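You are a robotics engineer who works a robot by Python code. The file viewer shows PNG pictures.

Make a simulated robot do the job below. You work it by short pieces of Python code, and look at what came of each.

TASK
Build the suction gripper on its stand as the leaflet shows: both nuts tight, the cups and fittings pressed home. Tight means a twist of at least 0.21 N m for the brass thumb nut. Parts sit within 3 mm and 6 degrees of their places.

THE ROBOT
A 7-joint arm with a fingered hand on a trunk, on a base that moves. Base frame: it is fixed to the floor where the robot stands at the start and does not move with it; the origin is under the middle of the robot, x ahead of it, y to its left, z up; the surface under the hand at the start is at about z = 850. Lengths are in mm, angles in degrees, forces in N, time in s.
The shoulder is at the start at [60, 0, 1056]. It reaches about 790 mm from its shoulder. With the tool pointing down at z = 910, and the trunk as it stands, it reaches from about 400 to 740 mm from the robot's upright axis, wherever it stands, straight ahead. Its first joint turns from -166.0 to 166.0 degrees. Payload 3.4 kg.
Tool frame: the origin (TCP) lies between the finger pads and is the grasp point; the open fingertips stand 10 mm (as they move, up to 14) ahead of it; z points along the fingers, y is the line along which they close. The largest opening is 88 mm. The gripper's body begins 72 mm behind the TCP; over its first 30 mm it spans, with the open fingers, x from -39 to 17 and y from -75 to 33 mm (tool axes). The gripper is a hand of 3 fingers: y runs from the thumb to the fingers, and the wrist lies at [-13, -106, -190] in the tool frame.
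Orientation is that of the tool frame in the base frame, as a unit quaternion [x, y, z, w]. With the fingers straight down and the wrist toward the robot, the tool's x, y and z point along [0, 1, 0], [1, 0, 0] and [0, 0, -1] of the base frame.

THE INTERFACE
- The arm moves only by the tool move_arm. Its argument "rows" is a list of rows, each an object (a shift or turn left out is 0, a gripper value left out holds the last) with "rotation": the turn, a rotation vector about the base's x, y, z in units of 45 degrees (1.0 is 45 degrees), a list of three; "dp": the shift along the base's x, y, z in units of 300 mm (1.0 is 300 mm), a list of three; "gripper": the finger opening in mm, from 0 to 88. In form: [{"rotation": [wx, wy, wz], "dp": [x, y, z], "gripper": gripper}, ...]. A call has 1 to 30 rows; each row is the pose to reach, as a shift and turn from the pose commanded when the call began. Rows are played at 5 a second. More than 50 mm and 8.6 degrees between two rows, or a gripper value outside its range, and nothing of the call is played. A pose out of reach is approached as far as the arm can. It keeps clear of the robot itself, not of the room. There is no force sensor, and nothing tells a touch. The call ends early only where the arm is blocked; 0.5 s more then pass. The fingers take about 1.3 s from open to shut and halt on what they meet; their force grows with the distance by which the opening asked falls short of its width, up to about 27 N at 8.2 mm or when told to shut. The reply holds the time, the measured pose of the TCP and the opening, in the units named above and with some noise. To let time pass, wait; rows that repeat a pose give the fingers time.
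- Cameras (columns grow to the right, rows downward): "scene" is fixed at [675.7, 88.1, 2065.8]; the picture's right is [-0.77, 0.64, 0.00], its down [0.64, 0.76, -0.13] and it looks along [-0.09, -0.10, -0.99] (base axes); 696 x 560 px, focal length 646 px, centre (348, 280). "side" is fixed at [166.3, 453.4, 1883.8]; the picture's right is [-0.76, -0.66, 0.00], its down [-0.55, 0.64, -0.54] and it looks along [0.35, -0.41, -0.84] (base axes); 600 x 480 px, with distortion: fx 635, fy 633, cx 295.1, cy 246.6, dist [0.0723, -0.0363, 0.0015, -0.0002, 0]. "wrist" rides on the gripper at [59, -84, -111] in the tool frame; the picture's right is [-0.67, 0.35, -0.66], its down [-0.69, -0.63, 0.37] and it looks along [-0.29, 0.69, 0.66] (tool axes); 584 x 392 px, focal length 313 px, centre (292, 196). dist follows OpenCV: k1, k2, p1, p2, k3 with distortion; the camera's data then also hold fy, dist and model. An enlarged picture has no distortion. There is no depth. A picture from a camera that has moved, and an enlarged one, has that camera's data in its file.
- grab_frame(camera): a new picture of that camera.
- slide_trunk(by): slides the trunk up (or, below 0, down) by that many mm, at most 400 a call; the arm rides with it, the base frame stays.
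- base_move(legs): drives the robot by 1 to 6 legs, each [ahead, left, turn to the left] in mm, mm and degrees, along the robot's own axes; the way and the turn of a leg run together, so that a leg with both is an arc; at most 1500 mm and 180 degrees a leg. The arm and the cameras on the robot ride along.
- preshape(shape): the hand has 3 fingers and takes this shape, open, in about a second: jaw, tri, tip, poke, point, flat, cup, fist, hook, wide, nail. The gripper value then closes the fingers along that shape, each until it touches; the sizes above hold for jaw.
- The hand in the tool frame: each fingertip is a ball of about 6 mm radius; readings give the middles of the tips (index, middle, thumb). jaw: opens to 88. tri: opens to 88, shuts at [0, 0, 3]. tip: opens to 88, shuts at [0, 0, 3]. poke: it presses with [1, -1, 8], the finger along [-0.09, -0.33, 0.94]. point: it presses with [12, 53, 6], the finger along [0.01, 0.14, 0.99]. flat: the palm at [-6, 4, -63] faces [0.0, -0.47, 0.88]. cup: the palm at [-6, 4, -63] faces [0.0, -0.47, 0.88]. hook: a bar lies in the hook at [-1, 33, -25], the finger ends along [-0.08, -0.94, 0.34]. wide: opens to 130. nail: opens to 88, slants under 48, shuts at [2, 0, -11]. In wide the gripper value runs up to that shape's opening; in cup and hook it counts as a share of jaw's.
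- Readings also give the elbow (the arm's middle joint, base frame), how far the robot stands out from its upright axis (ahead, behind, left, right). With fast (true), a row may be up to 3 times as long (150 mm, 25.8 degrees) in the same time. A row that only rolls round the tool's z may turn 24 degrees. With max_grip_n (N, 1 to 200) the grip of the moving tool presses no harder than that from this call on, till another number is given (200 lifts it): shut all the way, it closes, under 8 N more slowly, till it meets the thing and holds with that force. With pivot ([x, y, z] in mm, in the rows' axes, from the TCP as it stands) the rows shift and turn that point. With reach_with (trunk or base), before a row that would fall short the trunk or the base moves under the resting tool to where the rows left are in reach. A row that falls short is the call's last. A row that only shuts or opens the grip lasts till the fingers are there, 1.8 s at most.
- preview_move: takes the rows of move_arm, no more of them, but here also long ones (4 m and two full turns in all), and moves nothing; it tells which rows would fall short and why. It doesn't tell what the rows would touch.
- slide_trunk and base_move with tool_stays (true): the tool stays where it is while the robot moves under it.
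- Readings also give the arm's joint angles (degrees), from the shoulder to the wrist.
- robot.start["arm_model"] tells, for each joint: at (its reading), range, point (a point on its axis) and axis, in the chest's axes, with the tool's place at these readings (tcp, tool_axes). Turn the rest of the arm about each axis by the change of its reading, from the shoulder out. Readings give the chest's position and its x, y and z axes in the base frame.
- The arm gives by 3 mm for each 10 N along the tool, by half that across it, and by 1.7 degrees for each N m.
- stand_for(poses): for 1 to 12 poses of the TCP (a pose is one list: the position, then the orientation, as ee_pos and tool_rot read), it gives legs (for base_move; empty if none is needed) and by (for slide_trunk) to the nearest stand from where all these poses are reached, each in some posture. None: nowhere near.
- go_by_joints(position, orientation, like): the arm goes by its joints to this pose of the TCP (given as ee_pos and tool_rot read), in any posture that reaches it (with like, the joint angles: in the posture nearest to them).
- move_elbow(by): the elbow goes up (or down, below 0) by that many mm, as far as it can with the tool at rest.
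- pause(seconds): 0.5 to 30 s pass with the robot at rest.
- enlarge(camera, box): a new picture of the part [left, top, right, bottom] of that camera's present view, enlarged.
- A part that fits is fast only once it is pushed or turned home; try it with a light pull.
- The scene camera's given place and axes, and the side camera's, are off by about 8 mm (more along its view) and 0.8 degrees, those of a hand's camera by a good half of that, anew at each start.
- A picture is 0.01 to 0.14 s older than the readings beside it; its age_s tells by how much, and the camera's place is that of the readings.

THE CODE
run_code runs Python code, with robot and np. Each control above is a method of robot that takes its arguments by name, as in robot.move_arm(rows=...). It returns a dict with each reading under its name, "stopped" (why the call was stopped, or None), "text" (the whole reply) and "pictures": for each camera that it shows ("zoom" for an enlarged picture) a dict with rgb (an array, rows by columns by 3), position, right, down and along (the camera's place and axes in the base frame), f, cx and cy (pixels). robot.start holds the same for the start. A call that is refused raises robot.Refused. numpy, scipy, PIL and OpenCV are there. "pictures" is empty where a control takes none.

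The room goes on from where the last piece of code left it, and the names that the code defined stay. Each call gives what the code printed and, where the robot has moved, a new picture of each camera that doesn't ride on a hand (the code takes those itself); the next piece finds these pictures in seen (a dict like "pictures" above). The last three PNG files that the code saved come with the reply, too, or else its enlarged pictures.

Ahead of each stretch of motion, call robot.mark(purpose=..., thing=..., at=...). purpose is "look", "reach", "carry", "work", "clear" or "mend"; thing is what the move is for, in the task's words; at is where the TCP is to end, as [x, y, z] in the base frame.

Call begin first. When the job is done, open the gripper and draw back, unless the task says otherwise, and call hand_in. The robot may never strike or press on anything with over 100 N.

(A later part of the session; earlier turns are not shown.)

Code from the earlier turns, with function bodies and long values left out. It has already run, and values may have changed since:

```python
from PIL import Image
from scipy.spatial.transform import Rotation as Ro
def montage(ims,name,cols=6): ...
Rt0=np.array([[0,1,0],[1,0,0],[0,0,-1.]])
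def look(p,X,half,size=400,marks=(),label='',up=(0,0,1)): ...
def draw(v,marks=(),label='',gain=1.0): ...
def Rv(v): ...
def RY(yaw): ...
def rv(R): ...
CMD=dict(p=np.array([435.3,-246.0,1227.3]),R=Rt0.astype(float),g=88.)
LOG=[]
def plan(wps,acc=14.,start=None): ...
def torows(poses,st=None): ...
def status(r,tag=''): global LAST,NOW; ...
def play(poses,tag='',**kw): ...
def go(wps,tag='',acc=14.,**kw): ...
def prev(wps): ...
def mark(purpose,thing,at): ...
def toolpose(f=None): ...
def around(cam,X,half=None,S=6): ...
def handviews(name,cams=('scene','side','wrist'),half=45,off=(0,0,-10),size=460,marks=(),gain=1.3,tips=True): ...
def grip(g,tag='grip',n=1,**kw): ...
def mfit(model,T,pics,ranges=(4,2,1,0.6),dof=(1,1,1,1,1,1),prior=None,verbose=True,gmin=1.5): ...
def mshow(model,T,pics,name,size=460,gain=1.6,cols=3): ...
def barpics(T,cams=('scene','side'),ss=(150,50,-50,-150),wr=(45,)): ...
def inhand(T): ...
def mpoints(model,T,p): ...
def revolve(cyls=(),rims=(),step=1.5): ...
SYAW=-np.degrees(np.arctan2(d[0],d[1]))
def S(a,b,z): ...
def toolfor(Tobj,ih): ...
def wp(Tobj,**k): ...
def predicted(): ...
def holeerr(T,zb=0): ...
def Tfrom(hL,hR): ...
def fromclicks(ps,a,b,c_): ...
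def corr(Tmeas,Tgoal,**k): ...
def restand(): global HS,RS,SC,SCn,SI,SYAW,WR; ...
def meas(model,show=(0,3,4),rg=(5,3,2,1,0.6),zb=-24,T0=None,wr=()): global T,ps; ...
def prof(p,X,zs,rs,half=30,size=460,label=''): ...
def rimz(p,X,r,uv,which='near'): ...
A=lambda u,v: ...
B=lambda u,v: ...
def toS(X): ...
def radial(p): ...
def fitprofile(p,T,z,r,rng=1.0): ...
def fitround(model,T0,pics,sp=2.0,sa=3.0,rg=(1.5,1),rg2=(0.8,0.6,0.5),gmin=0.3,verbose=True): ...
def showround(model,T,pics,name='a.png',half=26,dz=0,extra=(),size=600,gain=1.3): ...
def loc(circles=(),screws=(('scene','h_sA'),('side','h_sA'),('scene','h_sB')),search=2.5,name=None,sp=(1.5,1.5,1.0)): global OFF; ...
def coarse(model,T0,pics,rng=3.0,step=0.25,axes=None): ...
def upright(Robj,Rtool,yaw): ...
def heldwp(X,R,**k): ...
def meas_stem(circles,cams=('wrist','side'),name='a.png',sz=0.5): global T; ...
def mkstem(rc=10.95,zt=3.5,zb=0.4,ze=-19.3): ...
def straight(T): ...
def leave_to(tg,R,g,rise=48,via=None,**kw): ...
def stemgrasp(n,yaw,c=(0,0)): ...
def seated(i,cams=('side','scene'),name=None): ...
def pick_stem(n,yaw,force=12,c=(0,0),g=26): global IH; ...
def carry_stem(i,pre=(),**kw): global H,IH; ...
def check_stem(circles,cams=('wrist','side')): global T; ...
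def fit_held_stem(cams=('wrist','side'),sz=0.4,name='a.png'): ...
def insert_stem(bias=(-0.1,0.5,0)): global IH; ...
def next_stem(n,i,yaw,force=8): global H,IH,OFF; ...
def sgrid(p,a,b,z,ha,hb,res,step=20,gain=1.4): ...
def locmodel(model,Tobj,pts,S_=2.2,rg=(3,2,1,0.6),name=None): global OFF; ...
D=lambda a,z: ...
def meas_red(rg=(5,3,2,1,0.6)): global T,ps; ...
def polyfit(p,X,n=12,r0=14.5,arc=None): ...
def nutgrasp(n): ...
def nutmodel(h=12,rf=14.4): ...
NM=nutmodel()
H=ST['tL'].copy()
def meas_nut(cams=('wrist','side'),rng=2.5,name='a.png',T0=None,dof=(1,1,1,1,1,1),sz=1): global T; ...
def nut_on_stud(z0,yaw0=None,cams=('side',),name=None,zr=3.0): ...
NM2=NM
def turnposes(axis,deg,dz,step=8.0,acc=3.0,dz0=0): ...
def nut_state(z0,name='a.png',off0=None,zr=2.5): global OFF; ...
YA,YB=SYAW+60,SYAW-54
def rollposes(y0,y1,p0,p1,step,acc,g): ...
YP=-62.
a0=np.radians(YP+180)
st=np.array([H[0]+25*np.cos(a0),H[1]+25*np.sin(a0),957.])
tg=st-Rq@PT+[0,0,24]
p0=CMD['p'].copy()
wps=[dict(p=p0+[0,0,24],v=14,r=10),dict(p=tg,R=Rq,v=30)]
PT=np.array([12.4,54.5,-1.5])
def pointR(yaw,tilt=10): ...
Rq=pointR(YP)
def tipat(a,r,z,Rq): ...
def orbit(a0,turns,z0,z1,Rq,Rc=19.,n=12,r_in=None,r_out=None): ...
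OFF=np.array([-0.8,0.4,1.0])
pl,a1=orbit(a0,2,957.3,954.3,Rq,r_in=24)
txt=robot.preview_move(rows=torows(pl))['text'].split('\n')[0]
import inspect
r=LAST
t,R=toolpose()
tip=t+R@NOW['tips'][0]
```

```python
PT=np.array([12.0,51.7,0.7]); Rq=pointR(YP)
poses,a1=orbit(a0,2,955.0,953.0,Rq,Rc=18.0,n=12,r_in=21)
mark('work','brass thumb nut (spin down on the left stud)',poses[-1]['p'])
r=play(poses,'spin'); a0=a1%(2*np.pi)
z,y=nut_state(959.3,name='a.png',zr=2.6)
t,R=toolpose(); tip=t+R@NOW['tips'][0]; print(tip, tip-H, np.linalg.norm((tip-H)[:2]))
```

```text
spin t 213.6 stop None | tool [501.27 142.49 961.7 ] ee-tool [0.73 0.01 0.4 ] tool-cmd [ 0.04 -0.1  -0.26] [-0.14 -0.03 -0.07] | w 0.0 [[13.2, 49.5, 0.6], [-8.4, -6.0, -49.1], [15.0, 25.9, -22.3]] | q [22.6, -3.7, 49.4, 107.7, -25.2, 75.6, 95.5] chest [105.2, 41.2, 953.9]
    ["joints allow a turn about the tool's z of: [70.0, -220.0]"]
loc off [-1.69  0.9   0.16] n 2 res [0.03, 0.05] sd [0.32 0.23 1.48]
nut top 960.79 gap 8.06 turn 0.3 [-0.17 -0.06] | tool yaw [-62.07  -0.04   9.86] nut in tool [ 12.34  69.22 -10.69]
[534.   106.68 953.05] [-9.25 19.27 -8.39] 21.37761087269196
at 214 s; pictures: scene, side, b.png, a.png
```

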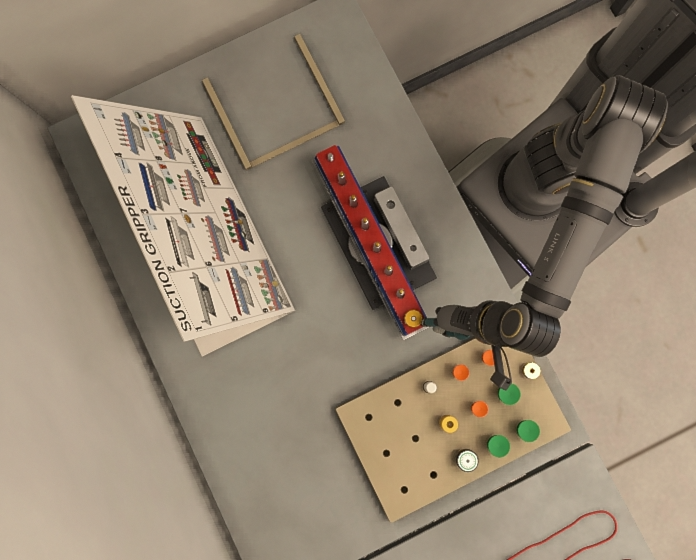

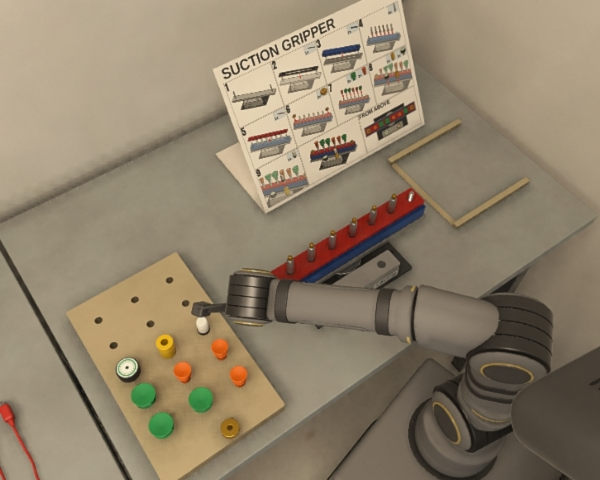

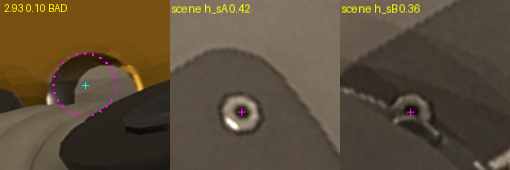

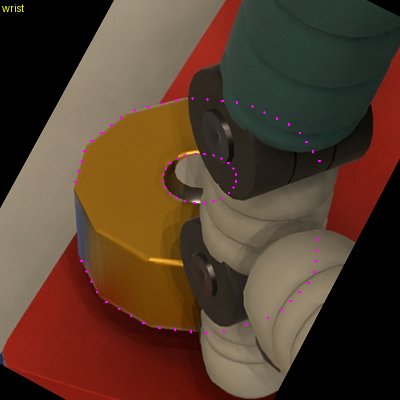

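```python
p=around('wrist',H,half=12); v=look(p,H,10,700,[],'w',up=(0,0,1))
q=around('scene',H); w=look(q,H+[0,0,0],30,700,[],'s',up=(1,0,0))
montage([draw(v,[('circ',H,3.0,(0,255,255))],'wrist',1.4),draw(w,[('circ',H,3.0,(0,255,255))],'scene',1.3)],'a.png',2)
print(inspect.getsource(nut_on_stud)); print(NM2, NM)
```

```text
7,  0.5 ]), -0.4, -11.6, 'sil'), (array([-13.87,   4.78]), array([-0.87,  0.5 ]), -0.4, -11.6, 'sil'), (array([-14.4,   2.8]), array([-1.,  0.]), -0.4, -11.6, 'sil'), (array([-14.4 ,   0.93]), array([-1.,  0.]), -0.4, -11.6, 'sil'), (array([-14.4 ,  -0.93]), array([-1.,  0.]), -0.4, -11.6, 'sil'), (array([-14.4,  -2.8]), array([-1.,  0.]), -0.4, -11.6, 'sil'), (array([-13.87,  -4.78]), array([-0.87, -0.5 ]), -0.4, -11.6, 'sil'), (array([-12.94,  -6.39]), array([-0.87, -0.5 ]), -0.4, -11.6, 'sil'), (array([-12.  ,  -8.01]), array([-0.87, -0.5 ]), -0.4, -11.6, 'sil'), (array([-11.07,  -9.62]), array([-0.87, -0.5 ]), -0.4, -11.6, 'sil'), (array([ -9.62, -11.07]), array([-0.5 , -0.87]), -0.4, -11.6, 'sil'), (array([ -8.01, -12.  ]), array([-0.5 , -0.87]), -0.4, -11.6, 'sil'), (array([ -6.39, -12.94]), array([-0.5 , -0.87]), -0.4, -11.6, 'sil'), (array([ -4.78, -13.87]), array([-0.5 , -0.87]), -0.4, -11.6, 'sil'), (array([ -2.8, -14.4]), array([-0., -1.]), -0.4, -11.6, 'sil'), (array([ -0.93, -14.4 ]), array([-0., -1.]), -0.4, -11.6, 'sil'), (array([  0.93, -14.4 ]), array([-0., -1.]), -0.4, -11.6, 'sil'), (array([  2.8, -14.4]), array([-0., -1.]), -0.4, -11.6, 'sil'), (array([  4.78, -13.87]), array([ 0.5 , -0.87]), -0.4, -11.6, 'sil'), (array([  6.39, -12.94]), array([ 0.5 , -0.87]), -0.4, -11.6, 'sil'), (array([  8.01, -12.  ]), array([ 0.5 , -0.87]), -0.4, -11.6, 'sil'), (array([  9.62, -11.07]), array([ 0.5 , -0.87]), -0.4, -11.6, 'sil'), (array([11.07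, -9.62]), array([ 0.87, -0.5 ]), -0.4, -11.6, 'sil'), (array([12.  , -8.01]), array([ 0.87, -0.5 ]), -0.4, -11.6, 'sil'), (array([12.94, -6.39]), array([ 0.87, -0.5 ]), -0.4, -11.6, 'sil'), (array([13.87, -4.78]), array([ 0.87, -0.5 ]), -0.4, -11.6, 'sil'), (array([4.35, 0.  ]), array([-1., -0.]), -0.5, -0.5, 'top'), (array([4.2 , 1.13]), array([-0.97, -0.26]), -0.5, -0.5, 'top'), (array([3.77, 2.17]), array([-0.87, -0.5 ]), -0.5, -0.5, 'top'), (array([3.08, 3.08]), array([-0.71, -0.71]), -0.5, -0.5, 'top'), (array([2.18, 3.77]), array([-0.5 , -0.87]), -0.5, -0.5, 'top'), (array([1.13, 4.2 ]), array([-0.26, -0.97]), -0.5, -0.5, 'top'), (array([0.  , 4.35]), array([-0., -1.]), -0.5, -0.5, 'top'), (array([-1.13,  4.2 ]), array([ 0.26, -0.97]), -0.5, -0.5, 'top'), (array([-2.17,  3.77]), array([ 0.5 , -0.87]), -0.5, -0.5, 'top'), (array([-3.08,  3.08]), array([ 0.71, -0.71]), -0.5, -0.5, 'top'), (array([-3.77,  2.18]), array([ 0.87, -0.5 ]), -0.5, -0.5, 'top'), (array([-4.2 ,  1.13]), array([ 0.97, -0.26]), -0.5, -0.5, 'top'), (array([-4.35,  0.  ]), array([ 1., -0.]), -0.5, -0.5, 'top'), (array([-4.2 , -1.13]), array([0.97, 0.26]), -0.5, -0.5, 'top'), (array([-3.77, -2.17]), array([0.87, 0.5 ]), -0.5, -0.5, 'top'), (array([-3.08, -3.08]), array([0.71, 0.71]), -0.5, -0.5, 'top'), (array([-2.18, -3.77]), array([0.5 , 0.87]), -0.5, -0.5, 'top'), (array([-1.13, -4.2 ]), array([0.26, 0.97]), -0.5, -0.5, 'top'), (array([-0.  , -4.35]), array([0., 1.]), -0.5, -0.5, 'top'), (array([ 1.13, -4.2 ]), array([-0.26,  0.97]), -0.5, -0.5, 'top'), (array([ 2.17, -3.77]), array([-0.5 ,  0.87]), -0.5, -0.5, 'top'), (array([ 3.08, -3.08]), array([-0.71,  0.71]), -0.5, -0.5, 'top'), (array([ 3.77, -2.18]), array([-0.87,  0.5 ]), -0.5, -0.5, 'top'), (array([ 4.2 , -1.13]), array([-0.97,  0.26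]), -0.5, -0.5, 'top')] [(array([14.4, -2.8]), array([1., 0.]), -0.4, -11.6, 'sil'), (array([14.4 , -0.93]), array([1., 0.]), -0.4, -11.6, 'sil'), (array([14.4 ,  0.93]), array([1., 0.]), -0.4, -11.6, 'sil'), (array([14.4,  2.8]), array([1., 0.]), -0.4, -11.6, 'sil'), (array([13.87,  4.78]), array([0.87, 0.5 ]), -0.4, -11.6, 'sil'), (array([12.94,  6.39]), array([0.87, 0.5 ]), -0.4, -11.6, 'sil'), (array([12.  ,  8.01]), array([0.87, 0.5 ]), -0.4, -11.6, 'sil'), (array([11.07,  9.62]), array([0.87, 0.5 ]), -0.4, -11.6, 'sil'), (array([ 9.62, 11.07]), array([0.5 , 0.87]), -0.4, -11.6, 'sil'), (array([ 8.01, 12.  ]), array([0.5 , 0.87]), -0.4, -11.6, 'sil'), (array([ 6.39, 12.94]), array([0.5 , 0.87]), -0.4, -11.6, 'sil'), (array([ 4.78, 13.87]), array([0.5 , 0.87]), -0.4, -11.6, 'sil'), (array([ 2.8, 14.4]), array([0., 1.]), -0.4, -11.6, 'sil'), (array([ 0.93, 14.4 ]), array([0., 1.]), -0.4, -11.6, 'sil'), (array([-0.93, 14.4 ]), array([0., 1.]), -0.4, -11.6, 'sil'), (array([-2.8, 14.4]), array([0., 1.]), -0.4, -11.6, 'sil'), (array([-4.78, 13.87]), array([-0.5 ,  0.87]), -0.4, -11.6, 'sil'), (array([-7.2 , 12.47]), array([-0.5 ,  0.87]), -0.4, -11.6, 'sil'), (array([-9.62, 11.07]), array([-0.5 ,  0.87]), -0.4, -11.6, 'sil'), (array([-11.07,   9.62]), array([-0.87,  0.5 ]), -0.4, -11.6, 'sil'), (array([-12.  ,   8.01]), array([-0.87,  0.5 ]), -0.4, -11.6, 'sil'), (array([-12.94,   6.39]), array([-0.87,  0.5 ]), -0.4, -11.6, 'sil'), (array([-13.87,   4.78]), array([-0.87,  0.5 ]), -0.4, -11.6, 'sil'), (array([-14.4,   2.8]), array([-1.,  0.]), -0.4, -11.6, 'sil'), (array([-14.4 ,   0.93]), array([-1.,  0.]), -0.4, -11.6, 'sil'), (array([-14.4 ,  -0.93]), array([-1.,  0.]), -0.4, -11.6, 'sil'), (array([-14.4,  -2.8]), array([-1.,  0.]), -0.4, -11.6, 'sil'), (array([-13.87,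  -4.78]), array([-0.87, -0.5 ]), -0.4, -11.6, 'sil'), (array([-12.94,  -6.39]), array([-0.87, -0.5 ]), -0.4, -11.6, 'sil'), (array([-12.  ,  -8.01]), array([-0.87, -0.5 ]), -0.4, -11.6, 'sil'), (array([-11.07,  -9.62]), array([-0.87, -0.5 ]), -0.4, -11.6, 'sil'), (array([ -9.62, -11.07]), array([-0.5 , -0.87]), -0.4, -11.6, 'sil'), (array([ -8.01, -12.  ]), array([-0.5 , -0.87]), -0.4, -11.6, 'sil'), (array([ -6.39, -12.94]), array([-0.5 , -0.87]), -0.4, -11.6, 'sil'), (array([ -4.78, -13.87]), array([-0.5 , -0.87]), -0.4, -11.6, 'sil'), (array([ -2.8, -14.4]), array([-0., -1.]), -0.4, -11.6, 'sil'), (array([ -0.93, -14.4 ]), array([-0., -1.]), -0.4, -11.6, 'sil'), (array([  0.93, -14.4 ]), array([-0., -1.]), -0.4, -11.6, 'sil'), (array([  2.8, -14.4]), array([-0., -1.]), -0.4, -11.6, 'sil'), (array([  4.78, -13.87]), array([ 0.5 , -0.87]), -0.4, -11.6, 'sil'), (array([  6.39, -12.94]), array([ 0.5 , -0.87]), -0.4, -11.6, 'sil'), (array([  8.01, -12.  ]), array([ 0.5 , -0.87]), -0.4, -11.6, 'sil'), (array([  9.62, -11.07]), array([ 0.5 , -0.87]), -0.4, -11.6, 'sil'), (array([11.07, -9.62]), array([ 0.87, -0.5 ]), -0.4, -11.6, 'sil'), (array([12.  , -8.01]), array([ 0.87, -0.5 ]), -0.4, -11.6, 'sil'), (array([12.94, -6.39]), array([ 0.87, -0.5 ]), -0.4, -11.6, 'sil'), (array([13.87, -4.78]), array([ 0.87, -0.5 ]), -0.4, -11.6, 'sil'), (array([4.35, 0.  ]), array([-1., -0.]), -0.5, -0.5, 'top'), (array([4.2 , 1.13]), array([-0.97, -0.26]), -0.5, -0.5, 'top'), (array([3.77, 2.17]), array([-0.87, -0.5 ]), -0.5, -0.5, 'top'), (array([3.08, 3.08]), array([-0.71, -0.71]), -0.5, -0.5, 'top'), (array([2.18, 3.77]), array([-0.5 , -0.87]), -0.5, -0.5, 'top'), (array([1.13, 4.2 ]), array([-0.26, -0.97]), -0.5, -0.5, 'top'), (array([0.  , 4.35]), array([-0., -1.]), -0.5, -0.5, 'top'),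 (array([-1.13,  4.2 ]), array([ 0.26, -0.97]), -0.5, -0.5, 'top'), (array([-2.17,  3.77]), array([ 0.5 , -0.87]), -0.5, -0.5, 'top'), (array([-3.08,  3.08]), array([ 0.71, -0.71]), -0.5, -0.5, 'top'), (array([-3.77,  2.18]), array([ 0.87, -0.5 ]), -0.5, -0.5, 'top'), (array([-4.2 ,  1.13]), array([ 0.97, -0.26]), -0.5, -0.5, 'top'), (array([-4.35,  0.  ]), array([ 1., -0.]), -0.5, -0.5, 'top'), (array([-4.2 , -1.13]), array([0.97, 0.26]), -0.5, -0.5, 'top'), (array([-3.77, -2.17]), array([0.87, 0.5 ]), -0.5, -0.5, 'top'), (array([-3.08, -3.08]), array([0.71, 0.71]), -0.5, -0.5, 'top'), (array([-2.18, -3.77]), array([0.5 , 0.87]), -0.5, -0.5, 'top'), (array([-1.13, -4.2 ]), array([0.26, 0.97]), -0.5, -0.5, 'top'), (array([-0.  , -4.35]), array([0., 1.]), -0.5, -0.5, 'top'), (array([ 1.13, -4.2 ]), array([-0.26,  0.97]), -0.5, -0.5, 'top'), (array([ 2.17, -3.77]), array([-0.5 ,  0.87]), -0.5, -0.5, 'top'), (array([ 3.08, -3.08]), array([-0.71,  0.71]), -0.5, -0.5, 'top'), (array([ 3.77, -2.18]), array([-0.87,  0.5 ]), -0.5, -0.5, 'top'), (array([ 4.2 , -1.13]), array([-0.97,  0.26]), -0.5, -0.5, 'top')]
at 214 s; pictures: a.png
```

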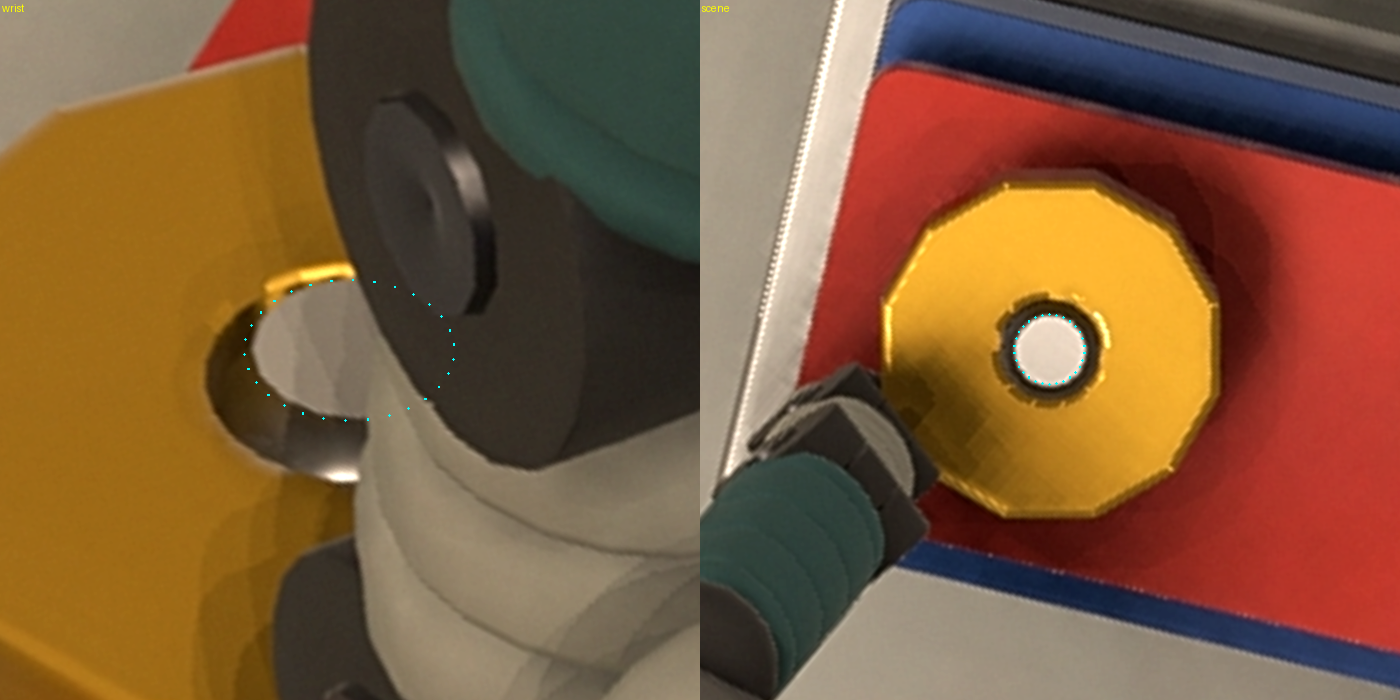

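```python
for l in LOG[-14:]:
    print(l['t'],l['shape'],'cmd-H',np.round(l['cmd']-H,2),'yaw %.1f'%Ro.from_matrix(l['cR']@Rt0).as_euler('ZXY',degrees=True)[0],'meas-cmd',np.round((l['ee']+l['cam'])/2-l['cmd'],1),np.round(rv(l['R']@l['cR'].T),2),'g',l['g'],'w',l['w'],l['tips'],l['q'])
print(YA,YB,SYAW)
```

```text
181.2 tri cmd-H [-0.36  0.57  3.76] yaw 42.3 meas-cmd [ 0.1 -1.2  0.7] [-0.09 -0.07 -0.04] g 0.0 w 19.0 [[6.9, 13.8, 4.0], [-8.3, 15.3, 3.1], [0.1, -19.1, 3.2]] [-12.0, -7.6, -18.2, 115.8, 35.7, 49.7, -67.1]
182.3 tri cmd-H [ 0.04  1.17 -2.24] yaw 42.3 meas-cmd [-0.7 -2.1  1.2] [-0.01 -0.02 -0.12] g 0.0 w 19.0 [[6.9, 13.8, 4.0], [-8.3, 15.3, 3.1], [-0.2, -19.2, 2.3]] [-12.1, -7.3, -18.3, 116.5, 36.3, 48.9, -67.9]
183.3 tri cmd-H [  0.24   1.17 -10.24] yaw 42.3 meas-cmd [ 0.4 -1.7  6.8] [-0.   -0.33 -0.26] g 0.0 w 19.8 [[8.4, 12.7, 2.7], [-7.4, 15.2, 2.2], [0.8, -18.9, 3.1]] [-12.1, -7.1, -18.3, 117.0, 37.0, 48.1, -68.5]
186.8 tri cmd-H [ 1.75 -0.47 -6.74] yaw -65.7 meas-cmd [ 1.6 -1.   3.8] [-0.04 -0.53  0.22] g 0.0 w 19.9 [[8.4, 12.7, 2.7], [-8.5, 14.9, 2.4], [0.8, -18.9, 3.1]] [21.8, 3.7, 47.3, 106.9, -44.0, 75.6, 104.6]
188.2 tri cmd-H [ 1.75 -0.47 -6.74] yaw -65.7 meas-cmd [ 0.6 -0.8  1.3] [-0.18 -0.41  0.22] g 37.0 w 35.7 [[7.3, 23.9, 2.8], [-7.0, 23.7, 3.1], [-0.1, -26.1, 3.0]] [21.7, 3.9, 47.4, 107.2, -44.1, 75.7, 104.9]
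192.4 tri cmd-H [ 0.2  -0.2  -1.54] yaw 46.3 meas-cmd [ 1.2 -2.5  1.4] [ 0.03 -0.12  0.15] g 37.0 w 35.7 [[7.3, 23.9, 2.8], [-7.0, 23.7, 3.1], [-0.1, -26.1, 3.0]] [-5.8, -4.8, -12.6, 113.3, 36.0, 53.1, -70.9]
193.6 tri cmd-H [ 0.2  -0.2  -1.54] yaw 46.3 meas-cmd [ 1.1 -2.8  1.1] [ 0.03 -0.14  0.08] g 0.0 w 21.6 [[7.2, 16.8, 4.4], [-7.3, 17.1, 3.1], [-0.3, -17.6, 2.8]] [-5.8, -4.9, -12.6, 113.5, 36.0, 52.9, -70.9]
196.3 tri cmd-H [ 0.2  -0.2  -2.54] yaw -67.7 meas-cmd [-0.8 -1.5  1.8] [-0.2  -0.29  0.27] g 0 w 20.6 [[8.0, 16.0, 3.1], [-8.6, 16.0, 2.9], [-0.3, -17.6, 2.8]] [18.5, 4.0, 43.2, 105.2, -41.2, 77.3, 103.6]
197.6 tri cmd-H [ 0.2  -0.2  -2.54] yaw -67.7 meas-cmd [-0.2 -0.7  1.3] [-0.24 -0.24  0.14] g 37.0 w 35.9 [[7.9, 23.7, 3.7], [-8.0, 24.8, 2.7], [0.9, -24.6, 1.3]] [18.4, 4.2, 43.2, 105.1, -41.3, 77.4, 103.8]
199.6 tri cmd-H [-47.21  63.24  25.56] yaw -62.0 meas-cmd [ 0.1 -0.4 -0.1] [ 0.19  0.07 -0.15] g 37.0 w 35.9 [[7.9, 23.7, 3.7], [-8.0, 24.8, 2.7], [0.9, -24.6, 1.3]] [13.0, -3.1, 47.5, 105.7, -34.6, 82.7, 102.9]
201.2 point cmd-H [-47.21  63.24  25.56] yaw -62.0 meas-cmd [-1.  -0.7  0.6] [ 0.2   0.09 -0.15] g 88.0 w 0.0 [[12.4, 54.5, -1.5], [-7.8, -6.6, -45.9], [15.4, 26.8, -22.1]] [13.0, -3.2, 47.4, 105.7, -34.5, 82.7, 102.8]
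202.9 point cmd-H [-46.74  62.59   2.85] yaw -62.0 meas-cmd [-0.4 -1.4  0.4] [-0.07  0.01 -0.13] g 88.0 w 80.7 [[11.1, 51.3, 0.7], [-8.4, -6.0, -49.1], [15.0, 25.9, -22.3]] [15.0, -3.6, 43.4, 107.5, -25.4, 76.6, 96.7]
208.2 point cmd-H [-44.39  58.17  -0.15] yaw -62.0 meas-cmd [ 0.8 -1.   1.2] [-0.19 -0.1  -0.11] g 88.0 w 0.0 [[12.2, 51.9, 0.7], [-8.4, -6.0, -49.1], [15.0, 25.9, -22.3]] [21.9, -3.8, 49.2, 107.8, -25.1, 75.8, 95.8]
213.6 point cmd-H [-42.02  55.19   0.52] yaw -62.0 meas-cmd [ 0.4 -0.1 -0.1] [-0.14 -0.03 -0.07] g 88.0 w 0.0 [[13.2, 49.5, 0.6], [-8.4, -6.0, -49.1], [15.0, 25.9, -22.3]] [22.6, -3.7, 49.4, 107.7, -25.2, 75.6, 95.5]
46.27530156298562 -67.72469843701438 -13.72469843701438
at 214 s; pictures: none, as the robot has not moved
```

```python
ZN=960.8
def nutpose(yaw,ztop,off): 
    R=RY(yaw); return np.array([H[0],H[1],ztop-1.8])-R@np.array([-0.5,-0.7,0])-np.array(off)
OA=np.array([0.,0.,0.8]); OB=np.array([-0.6,0.,1.0])
pA=nutpose(YA,ZN,OA)
mark('reach','brass thumb nut (on the left stud)',pA)
u=np.array([np.cos(a0),np.sin(a0),0])
p1=CMD['p']+4*u+[0,0,4]; p2=CMD['p']+4*u+[0,0,26]
r=go([dict(p=p1,R=CMD['R'],g=88,v=8,r=3),dict(p=p2,R=CMD['R'],g=88,v=16)],'up')
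r=robot.preshape(shape='tri'); CMD['g']=88; status(r,'tri')
wps=[dict(p=pA+[0,0,22],R=RY(YA),g=38,v=45,r=10),dict(p=pA,R=RY(YA),g=38,v=6)]
ps=plan(wps,14.)
for q in ps[::2]: print(np.round(q['p']-H,1),round(Ro.from_matrix(q['R']@Rt0).as_euler('ZXY',degrees=True)[0],1),round(q['g'],1))
```

```text
up t 214.8 stop None | tool [498.76 147.15 988.11] ee-tool [ 2.34 -3.05 -0.01] tool-cmd [-0.59  1.02  0.16] [-0.16 -0.05 -0.03] | w 0.0 [[12.6, 52.9, 0.0], [-8.4, -6.0, -49.1], [15.0, 25.9, -22.3]] | q [22.3, -4.6, 49.0, 103.5, -24.1, 79.8, 93.1] chest [105.3, 41.1, 953.9]
    ["joints allow a turn about the tool's z of: [50.0, -210.0]"]
tri t 215.7 stop None | tool [498.86 147.24 988.02] ee-tool [ 2.24 -3.04 -0.02] tool-cmd [-0.49  1.11  0.06] [-0.16 -0.05 -0.03] | w 79.6 [[8.0, 50.1, 2.3], [-6.8, 43.5, 3.6], [0.8, -46.9, 2.2]] | q [22.3, -4.6, 49.0, 103.5, -24.1, 79.8, 93.1] chest [105.3, 41.1, 953.9]
[-43.3  57.9  26.4] -60.5 87.3
[-39.3  52.7  25.7] -50.8 82.8
[-33.2  44.7  24.6] -35.8 75.9
[-27.1  36.6  23.6] -20.7 68.9
[-21.   28.6  22.5] -5.6 61.9
[-14.8  20.5  21.4] 9.5 55.0
[-8.7 12.4 20.3] 24.6 48.0
[-2.8  4.7 19.3] 39.1 41.3
[-0.1  1.1 16.6] 45.8 38.2
[0.1 0.9 7.8] 46.3 38.0
[ 0.1  0.9 -3.2] 46.3 38.0
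at 216 s; pictures: scene, side
```

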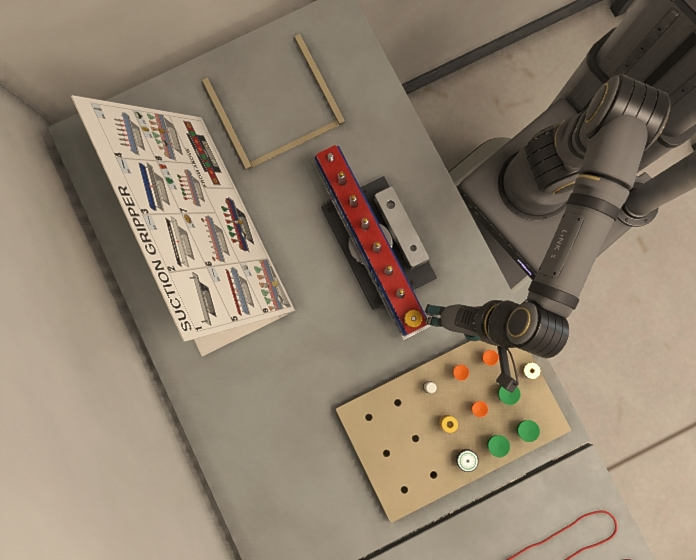

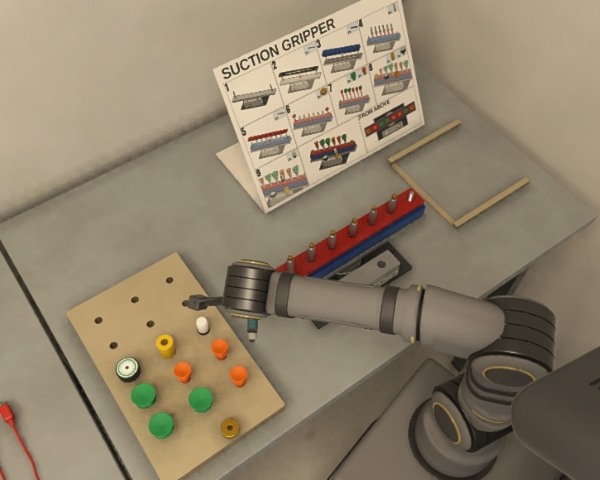

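```python
r=play(ps,'to nut')
z,y=nut_state(960.6,name='a.png',zr=1.5)
handviews('c.png',half=50,off=(0,0,-10),size=520)
```

```text
to nut t 220.7 stop None | tool [542.13  87.39 960.95] ee-tool [ 0.67 -0.69 -1.25] tool-cmd [-1.25 -0.88  2.75] [ 0.16  0.06 -0.14] | w 37.0 [[7.3, 25.6, 2.2], [-6.9, 25.5, 4.1], [0.2, -25.0, 3.2]] | q [-1.7, -5.0, -8.4, 113.8, 36.3, 52.9, -70.6] chest [105.3, 40.9, 953.9]
    ["joints allow a turn about the tool's z of: [180.0, -110.0]"]
loc off [-1.01  0.62  1.32] n 3 res [0.07, 0.2, 0.87] sd [0.21 0.1  0.26]
nut top 960.74 gap 8.01 turn 29.6 [-0.06 -0.01] | tool yaw [46.14  0.15 -0.07] nut in tool [-1.65 -0.44 -1.22]
at 221 s; pictures: scene, side, b.png, a.png, c.png
```

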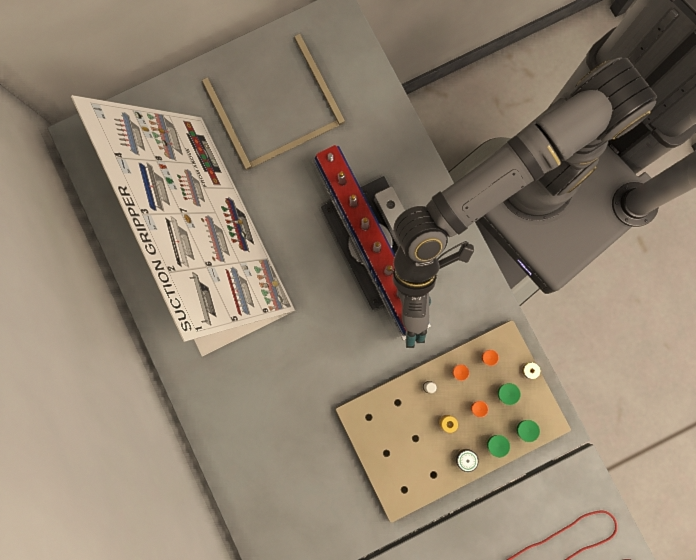

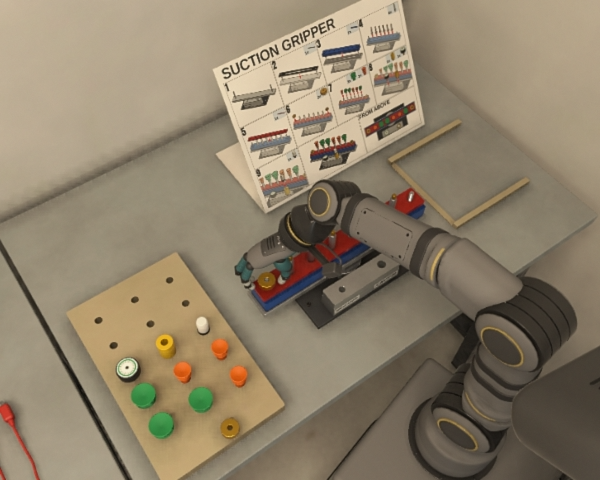

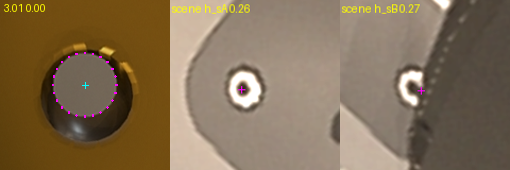

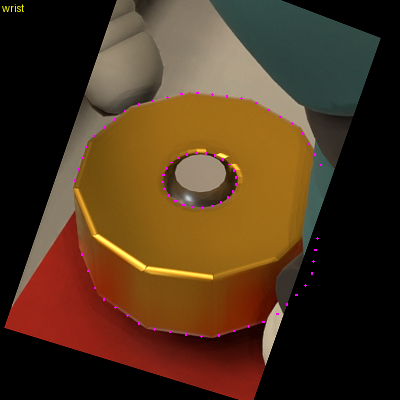

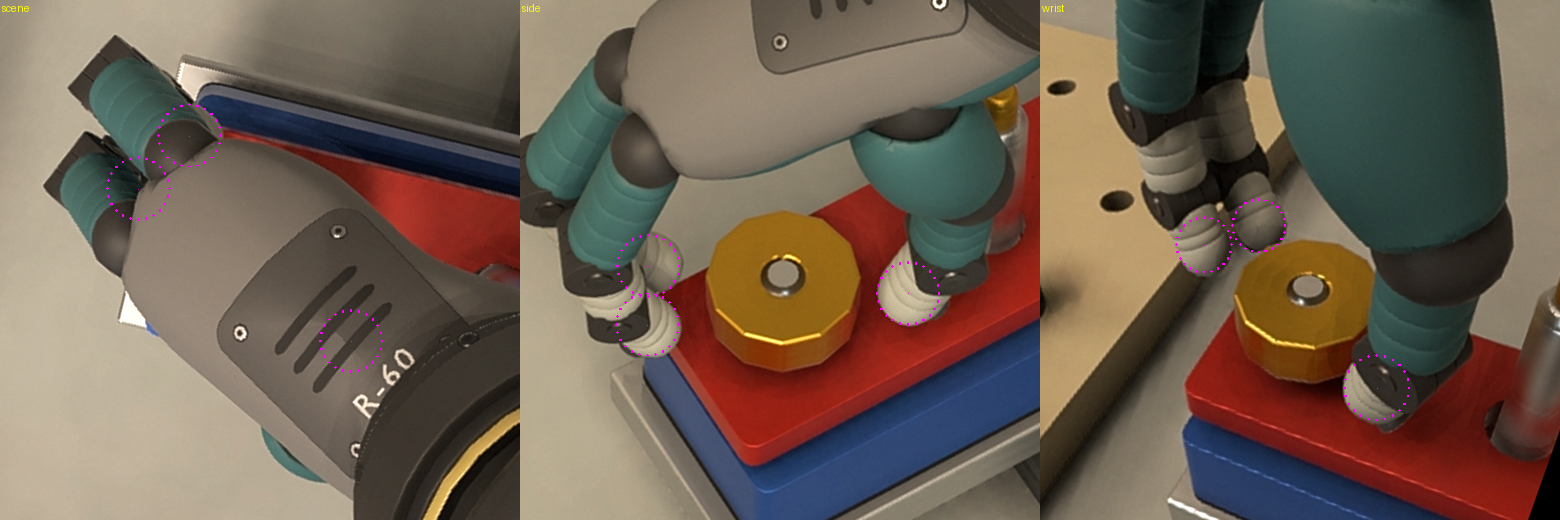

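```python
OA=np.array([-0.7,0.4,1.3]); OB=np.array([-0.6,0.,1.2])
def quiet(poses,**kw):
    r=robot.move_arm(rows=torows(poses),**kw); CMD.update(p=poses[-1]['p'].copy(),R=poses[-1]['R'].copy(),g=poses[-1]['g']); return r
def yawof(r): return Ro.from_matrix(Ro.from_quat(r['tool_rot']).as_matrix()@Rt0).as_euler('ZXY',degrees=True)[0]
def cycle(force=12,step=18,back=True,depth=0.0):
    global ZN
    dz=1.25*abs(YA-YB)/360*0.97
    pB=nutpose(YB,ZN-dz+depth,OB)
    r1=quiet([dict(p=CMD['p'].copy(),R=CMD['R'].copy(),g=0.)]+rollposes(YA,YB,CMD['p'].copy(),pB,step,8,0.),max_grip_n=force); ZN-=dz
    print('t',r1['t'],r1['stopped'],'yaw err %.1f'%(yawof(r1)-YB),'w',r1['width'],r1['fingertips'],'ee-cmd',np.round(np.array(r1['ee_pos'])-CMD['p'],1),r1['joint angles'])
    if r1['stopped'] or not back: return r1
    pA=nutpose(YA,ZN+depth,OA)
    r2=quiet([dict(p=CMD['p'].copy(),R=CMD['R'].copy(),g=37.)]+rollposes(YB,YA,CMD['p'].copy(),pA,step+3,10,37.))
    if r2['stopped']: print('back',r2['stopped'])
    return r2
ZN=960.7
mark('work','brass thumb nut (screw down on the left stud)',nutpose(YB,952.7,OB))
for k in range(3):
    r=cycle()
    if r['stopped']: break
status(r,'after'); z,y=nut_state(ZN,name='a.png',zr=1.5); print(ZN)
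```

```text
t 223.7 None yaw err -0.0 w 20.2 [[7.6, 13.7, 3.3], [-7.1, 15.6, 4.1], [1.5, -18.6, 2.3]] ee-cmd [ 1.3 -2.1  0.9] [27.3, 5.6, 52.8, 104.8, -42.9, 78.1, 104.9]
t 229.9 None yaw err 0.1 w 21.0 [[7.6, 16.3, 2.6], [-7.6, 16.3, 3.1], [-0.6, -18.4, 2.0]] ee-cmd [ 0.3 -2.6  0.8] [27.2, 5.5, 52.7, 105.2, -42.9, 77.9, 104.9]
t 236.2 None yaw err -0.1 w 19.8 [[7.6, 13.0, 4.2], [-7.8, 16.0, 2.7], [-0.9, -19.0, 2.7]] ee-cmd [ 1.5 -1.5  0.4] [23.9, 5.4, 49.1, 104.9, -42.4, 77.7, 104.7]
after t 239.3 stop None | tool [543.89  87.02 957.83] ee-tool [ 1.11 -0.52  0.27] tool-cmd [-0.18 -0.85  1.38] [0.17 0.02 0.21] | w 37.1 [[7.4, 24.7, 2.8], [-6.8, 24.0, 3.4], [-0.5, -24.6, 1.9]] | q [0.0, -4.4, -7.0, 113.6, 36.8, 53.0, -71.5] chest [104.6, 38.8, 954.7]
    ["joints allow a turn about the tool's z of: [180.0, -110.0]"]
loc off [ 0.21 -0.04  0.77] n 3 res [0.02, 0.19, 0.37] sd [0.19 0.1  0.25]
nut top 959.70 gap 6.97 turn 7.8 [-0.08 -0.01] | tool yaw [46.49  0.13 -0.11] nut in tool [ 0.47 -1.   -2.48]
959.548125
at 239 s; pictures: scene, side, b.png, a.png
```

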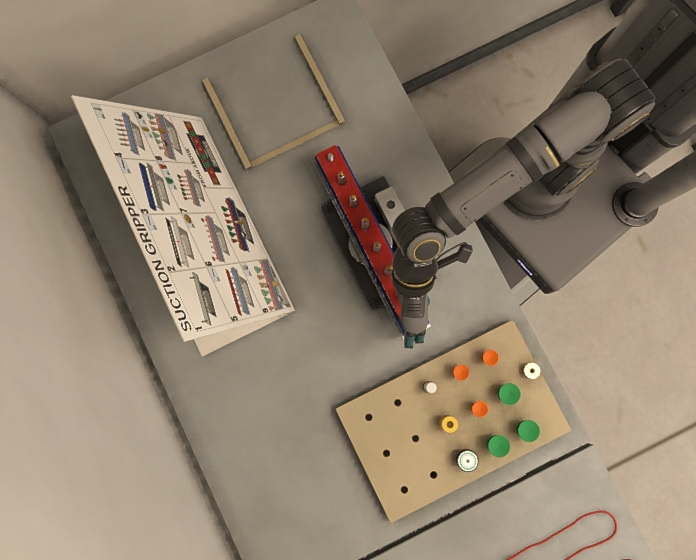

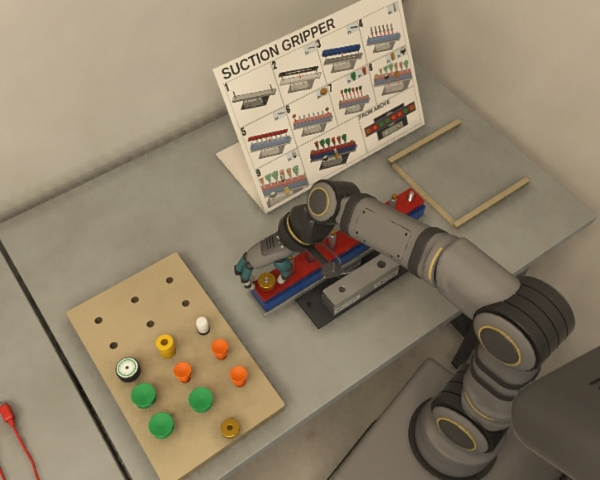

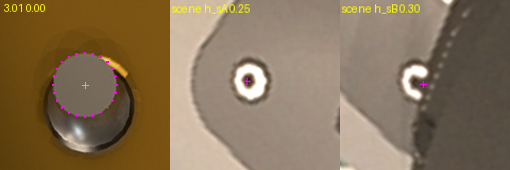

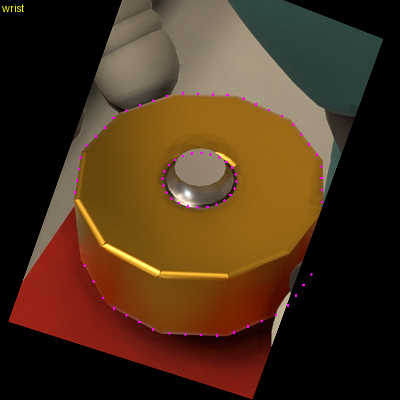

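```python
OA=np.array([-0.3,0.2,1.0])
def cycle(force=12,step=18,back=True,depth=0.0,zmin=953.4):
    global ZN
    dz=1.25*(abs(YA-YB)-7)/360
    pB=nutpose(YB,max(ZN-dz+depth,zmin),OB)
    r1=quiet([dict(p=CMD['p'].copy(),R=CMD['R'].copy(),g=0.)]+rollposes(YA,YB,CMD['p'].copy(),pB,step,8,0.),max_grip_n=force); ZN-=dz
    print('t',r1['t'],r1['stopped'],'yaw err %.1f'%(yawof(r1)-YB),'w',r1['width'],r1['fingertips'],'ee-cmd',np.round(np.array(r1['ee_pos'])-CMD['p'],1),r1['joint angles'])
    if r1['stopped'] or not back: return r1
    pA=nutpose(YA,max(ZN+depth,zmin),OA)
    r2=quiet([dict(p=CMD['p'].copy(),R=CMD['R'].copy(),g=37.)]+rollposes(YB,YA,CMD['p'].copy(),pA,step+3,10,37.))
    if r2['stopped']: print('back',r2['stopped'])
    return r2
ZN=959.62
for k in range(8):
    r=cycle()
    if r['stopped']: break
status(r,'after'); z,y=nut_state(ZN,name='a.png',zr=1.5); print(ZN)
handviews('c.png',half=50,off=(0,0,-10),size=520)
```

```text
t 242.7 None yaw err 0.1 w 22.4 [[7.8, 16.3, 3.1], [-6.9, 16.0, 3.0], [0.5, -19.5, 1.6]] ee-cmd [-0.4 -2.3  1.4] [24.9, 4.8, 49.8, 105.4, -41.9, 77.2, 104.5]
t 248.8 None yaw err -0.0 w 22.2 [[7.2, 14.4, 3.1], [-6.7, 16.7, 3.6], [0.3, -17.8, 2.4]] ee-cmd [ 0.1 -1.1  1.9] [27.0, 5.6, 52.5, 105.1, -42.7, 77.8, 105.0]
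t 255.0 None yaw err 0.1 w 19.4 [[6.8, 14.8, 3.5], [-8.1, 15.1, 3.5], [-1.0, -18.8, 2.9]] ee-cmd [ 0.  -1.9  0.7] [23.6, 5.0, 48.7, 105.6, -42.3, 77.1, 105.0]
t 261.2 None yaw err -0.0 w 20.2 [[6.4, 13.9, 3.1], [-8.1, 14.8, 4.7], [0.3, -19.1, 1.8]] ee-cmd [-0.3 -2.2  0.3] [24.0, 5.5, 49.1, 105.0, -42.5, 77.7, 104.8]
t 267.6 None yaw err 0.1 w 19.0 [[7.1, 15.3, 3.4], [-7.1, 15.4, 2.2], [-1.0, -18.5, 1.6]] ee-cmd [-0.8 -3.5  0.9] [27.0, 5.4, 52.2, 105.4, -42.5, 77.5, 104.8]
t 274.2 None yaw err 0.2 w 21.4 [[8.2, 14.8, 2.5], [-7.2, 17.3, 3.1], [-1.7, -18.0, 1.8]] ee-cmd [ 1.9 -0.4 -0.2] [27.8, 6.2, 53.6, 105.1, -43.3, 78.0, 105.3]
t 280.9 None yaw err 0.5 w 20.0 [[7.0, 13.3, 3.3], [-7.9, 16.0, 4.6], [1.2, -19.4, 3.0]] ee-cmd [ 1.7 -3.   1.2] [24.2, 5.4, 49.3, 105.4, -42.6, 77.0, 104.6]
t 287.0 None yaw err 0.3 w 19.7 [[7.2, 12.2, 3.1], [-7.3, 16.3, 3.7], [1.0, -17.9, 2.3]] ee-cmd [ 3.3 -1.   2. ] [27.0, 5.7, 52.5, 105.5, -43.2, 77.0, 105.5]
after t 290.3 stop None | tool [543.76  86.71 954.96] ee-tool [0.34 0.29 0.84] tool-cmd [ 0.08 -1.35  1.11] [-0.07  0.01  0.07] | w 37.2 [[7.0, 24.1, 2.3], [-7.2, 25.0, 2.8], [-0.4, -26.4, 1.8]] | q [-1.5, -4.5, -8.2, 114.2, 36.6, 52.4, -71.4] chest [105.3, 39.7, 955.2]
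    ["joints allow a turn about the tool's z of: [180.0, -110.0]"]
loc off [-0.5   0.09  0.94] n 3 res [0.08, 0.43, 1.02] sd [0.22 0.11 0.26]
nut top 957.35 gap 4.63 turn 6.9 [-0.02 -0.03] | tool yaw [46.34 -0.04  0.06] nut in tool [-0.57 -0.49 -2.57]
956.6477777777774
at 290 s; pictures: scene, side, b.png, a.png, c.png
```

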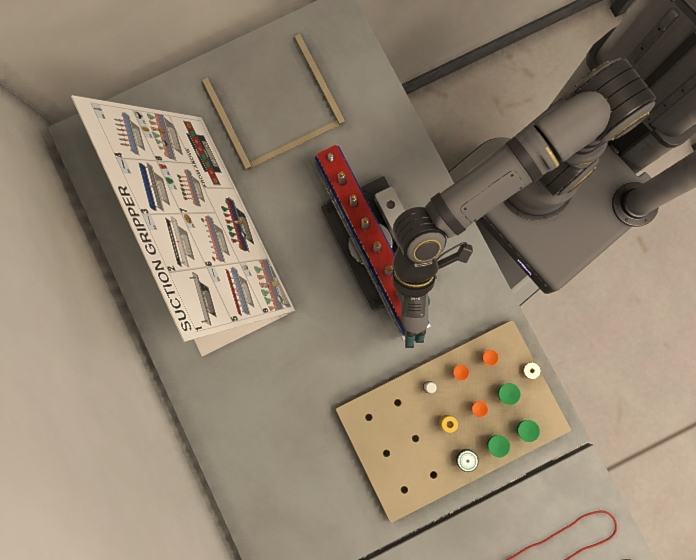

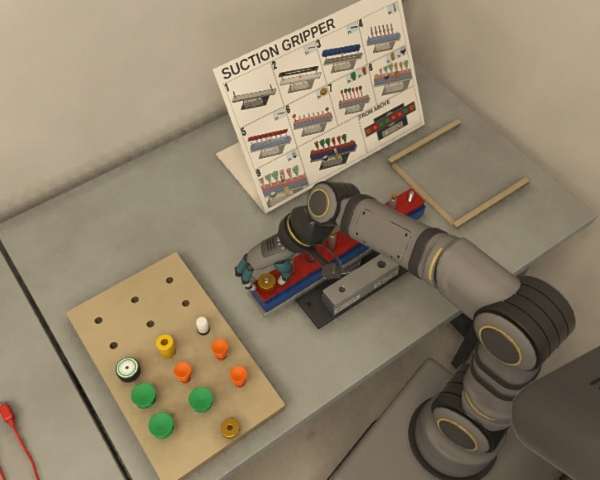

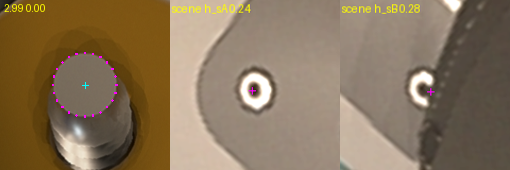

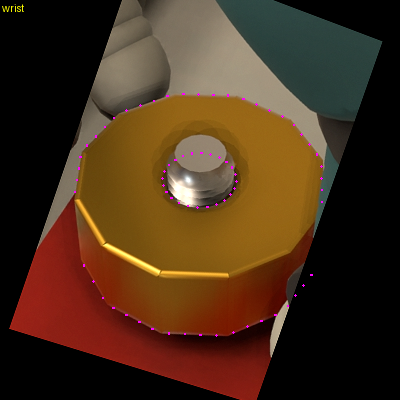

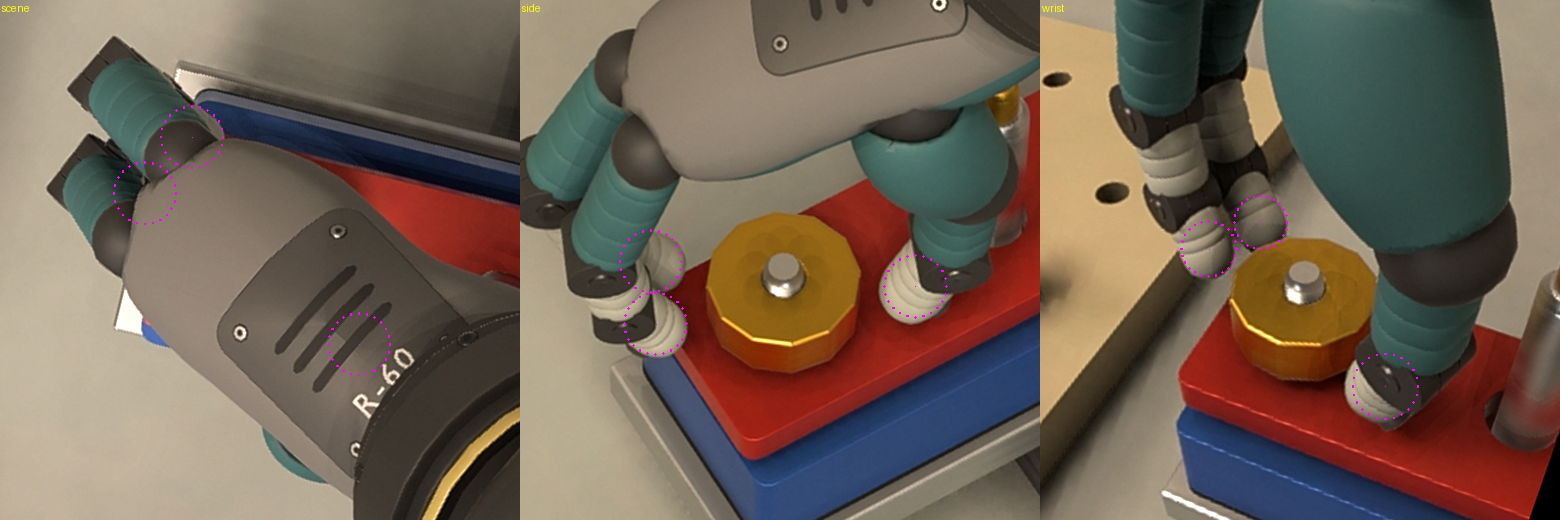

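```python
ZN=957.2
r=cycle(force=16,back=False); status(r,'fwd'); z,y=nut_state(ZN,name='a.png',zr=1.0)
pA=nutpose(YA,ZN,OA)
r2=quiet([dict(p=CMD['p'].copy(),R=CMD['R'].copy(),g=37.)]+rollposes(YB,YA,CMD['p'].copy(),pA,21,10,37.))
status(r2,'back'); z,y=nut_state(ZN,name='c.png',zr=1.0)
```

```text
t 293.2 None yaw err 0.8 w 11.7 [[6.0, 4.0, 0.9], [-6.7, 16.7, 3.6], [7.4, -2.9, -1.1]] ee-cmd [10.4  2.7  0.7] [23.4, 5.5, 48.8, 104.9, -42.9, 76.4, 105.0]
fwd t 293.2 stop None | tool [553.81  89.53 955.78] ee-tool [ 1.19  0.17 -1.28] tool-cmd [9.23 2.58 1.95] [ 0.13 -1.09  0.89] | w 11.7 [[6.0, 4.0, 0.9], [-6.7, 16.7, 3.6], [7.4, -2.9, -1.1]] | q [23.4, 5.5, 48.8, 104.9, -42.9, 76.4, 105.0] chest [108.7, 40.8, 956.0]
    ["joints allow a turn about the tool's z of: [70.0, -220.0]"]
loc off [ 2.45 -2.1   1.13] n 1 res [0.07] sd [0.35 0.3  1.49]
nut top 955.63 gap 2.90 turn 0.8 [-0.01  0.01] | tool yaw [-66.83   1.05  -0.3 ] nut in tool [-2.45 -3.83 -0.73]
back t 296.3 stop None | tool [544.57  86.22 955.58] ee-tool [ 0.03  0.78 -0.38] tool-cmd [ 0.89 -1.84  1.55] [-0.02 -0.05  0.08] | w 37.0 [[7.4, 23.8, 2.8], [-7.0, 23.8, 2.6], [-0.2, -25.0, 2.6]] | q [-3.8, -4.5, -10.4, 114.2, 36.5, 52.2, -71.4] chest [105.0, 41.1, 955.4]
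    ["joints allow a turn about the tool's z of: [180.0, -110.0]"]
loc off [-0.61  0.51  0.6 ] n 3 res [0.06, 0.17, 0.76] sd [0.2  0.1  0.25]
nut top 957.36 gap 4.64 turn 0.1 [-0.05 -0.02] | tool yaw [46.35 -0.05 -0.02] nut in tool [-0.94 -0.71 -2.73]
at 296 s; pictures: scene, side, a.png, b.png, c.png
```

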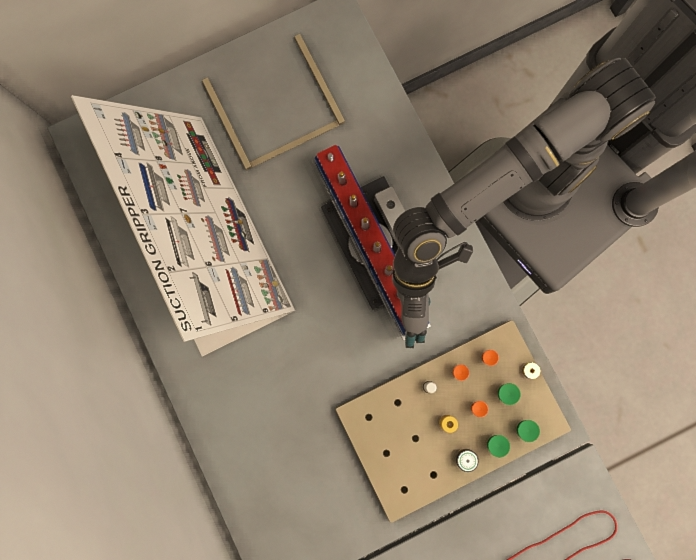

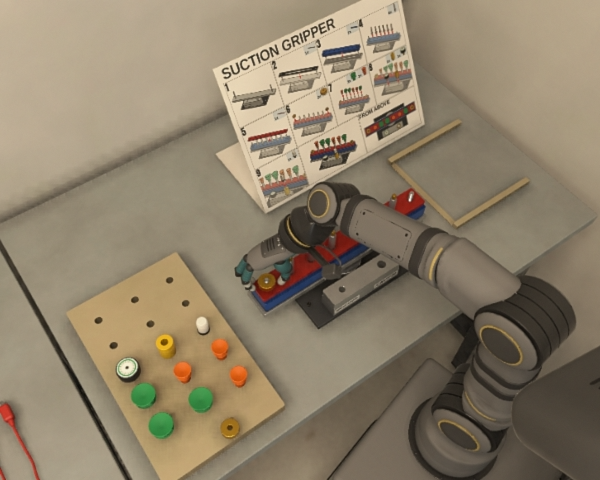

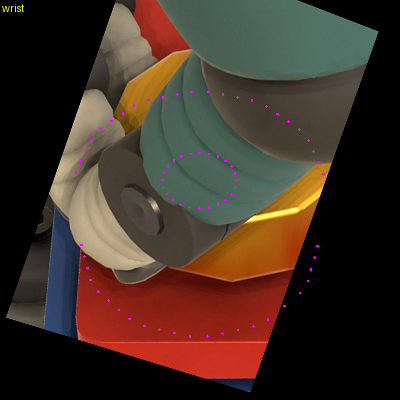

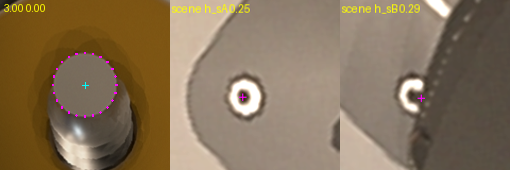

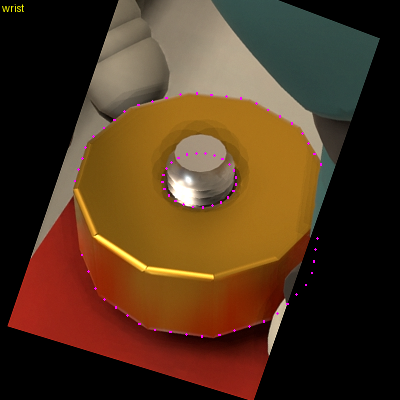

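```python
a=robot.enlarge(camera='side',box=[285,100,345,148])['pictures']['zoom']['rgb']
b=robot.enlarge(camera='side',box=[205,408,255,448])['pictures']['zoom']['rgb']
c=robot.enlarge(camera='side',box=[240,260,300,308])['pictures']['zoom']['rgb']
d=robot.enlarge(camera='side',box=[305,130,365,178])['pictures']['zoom']['rgb']
ims=[Image.fromarray(x).resize((750,600),Image.LANCZOS) for x in (a,b,c,d)]
montage(ims,'a.png',2)
```

```text
at 296 s; pictures: a.png
```

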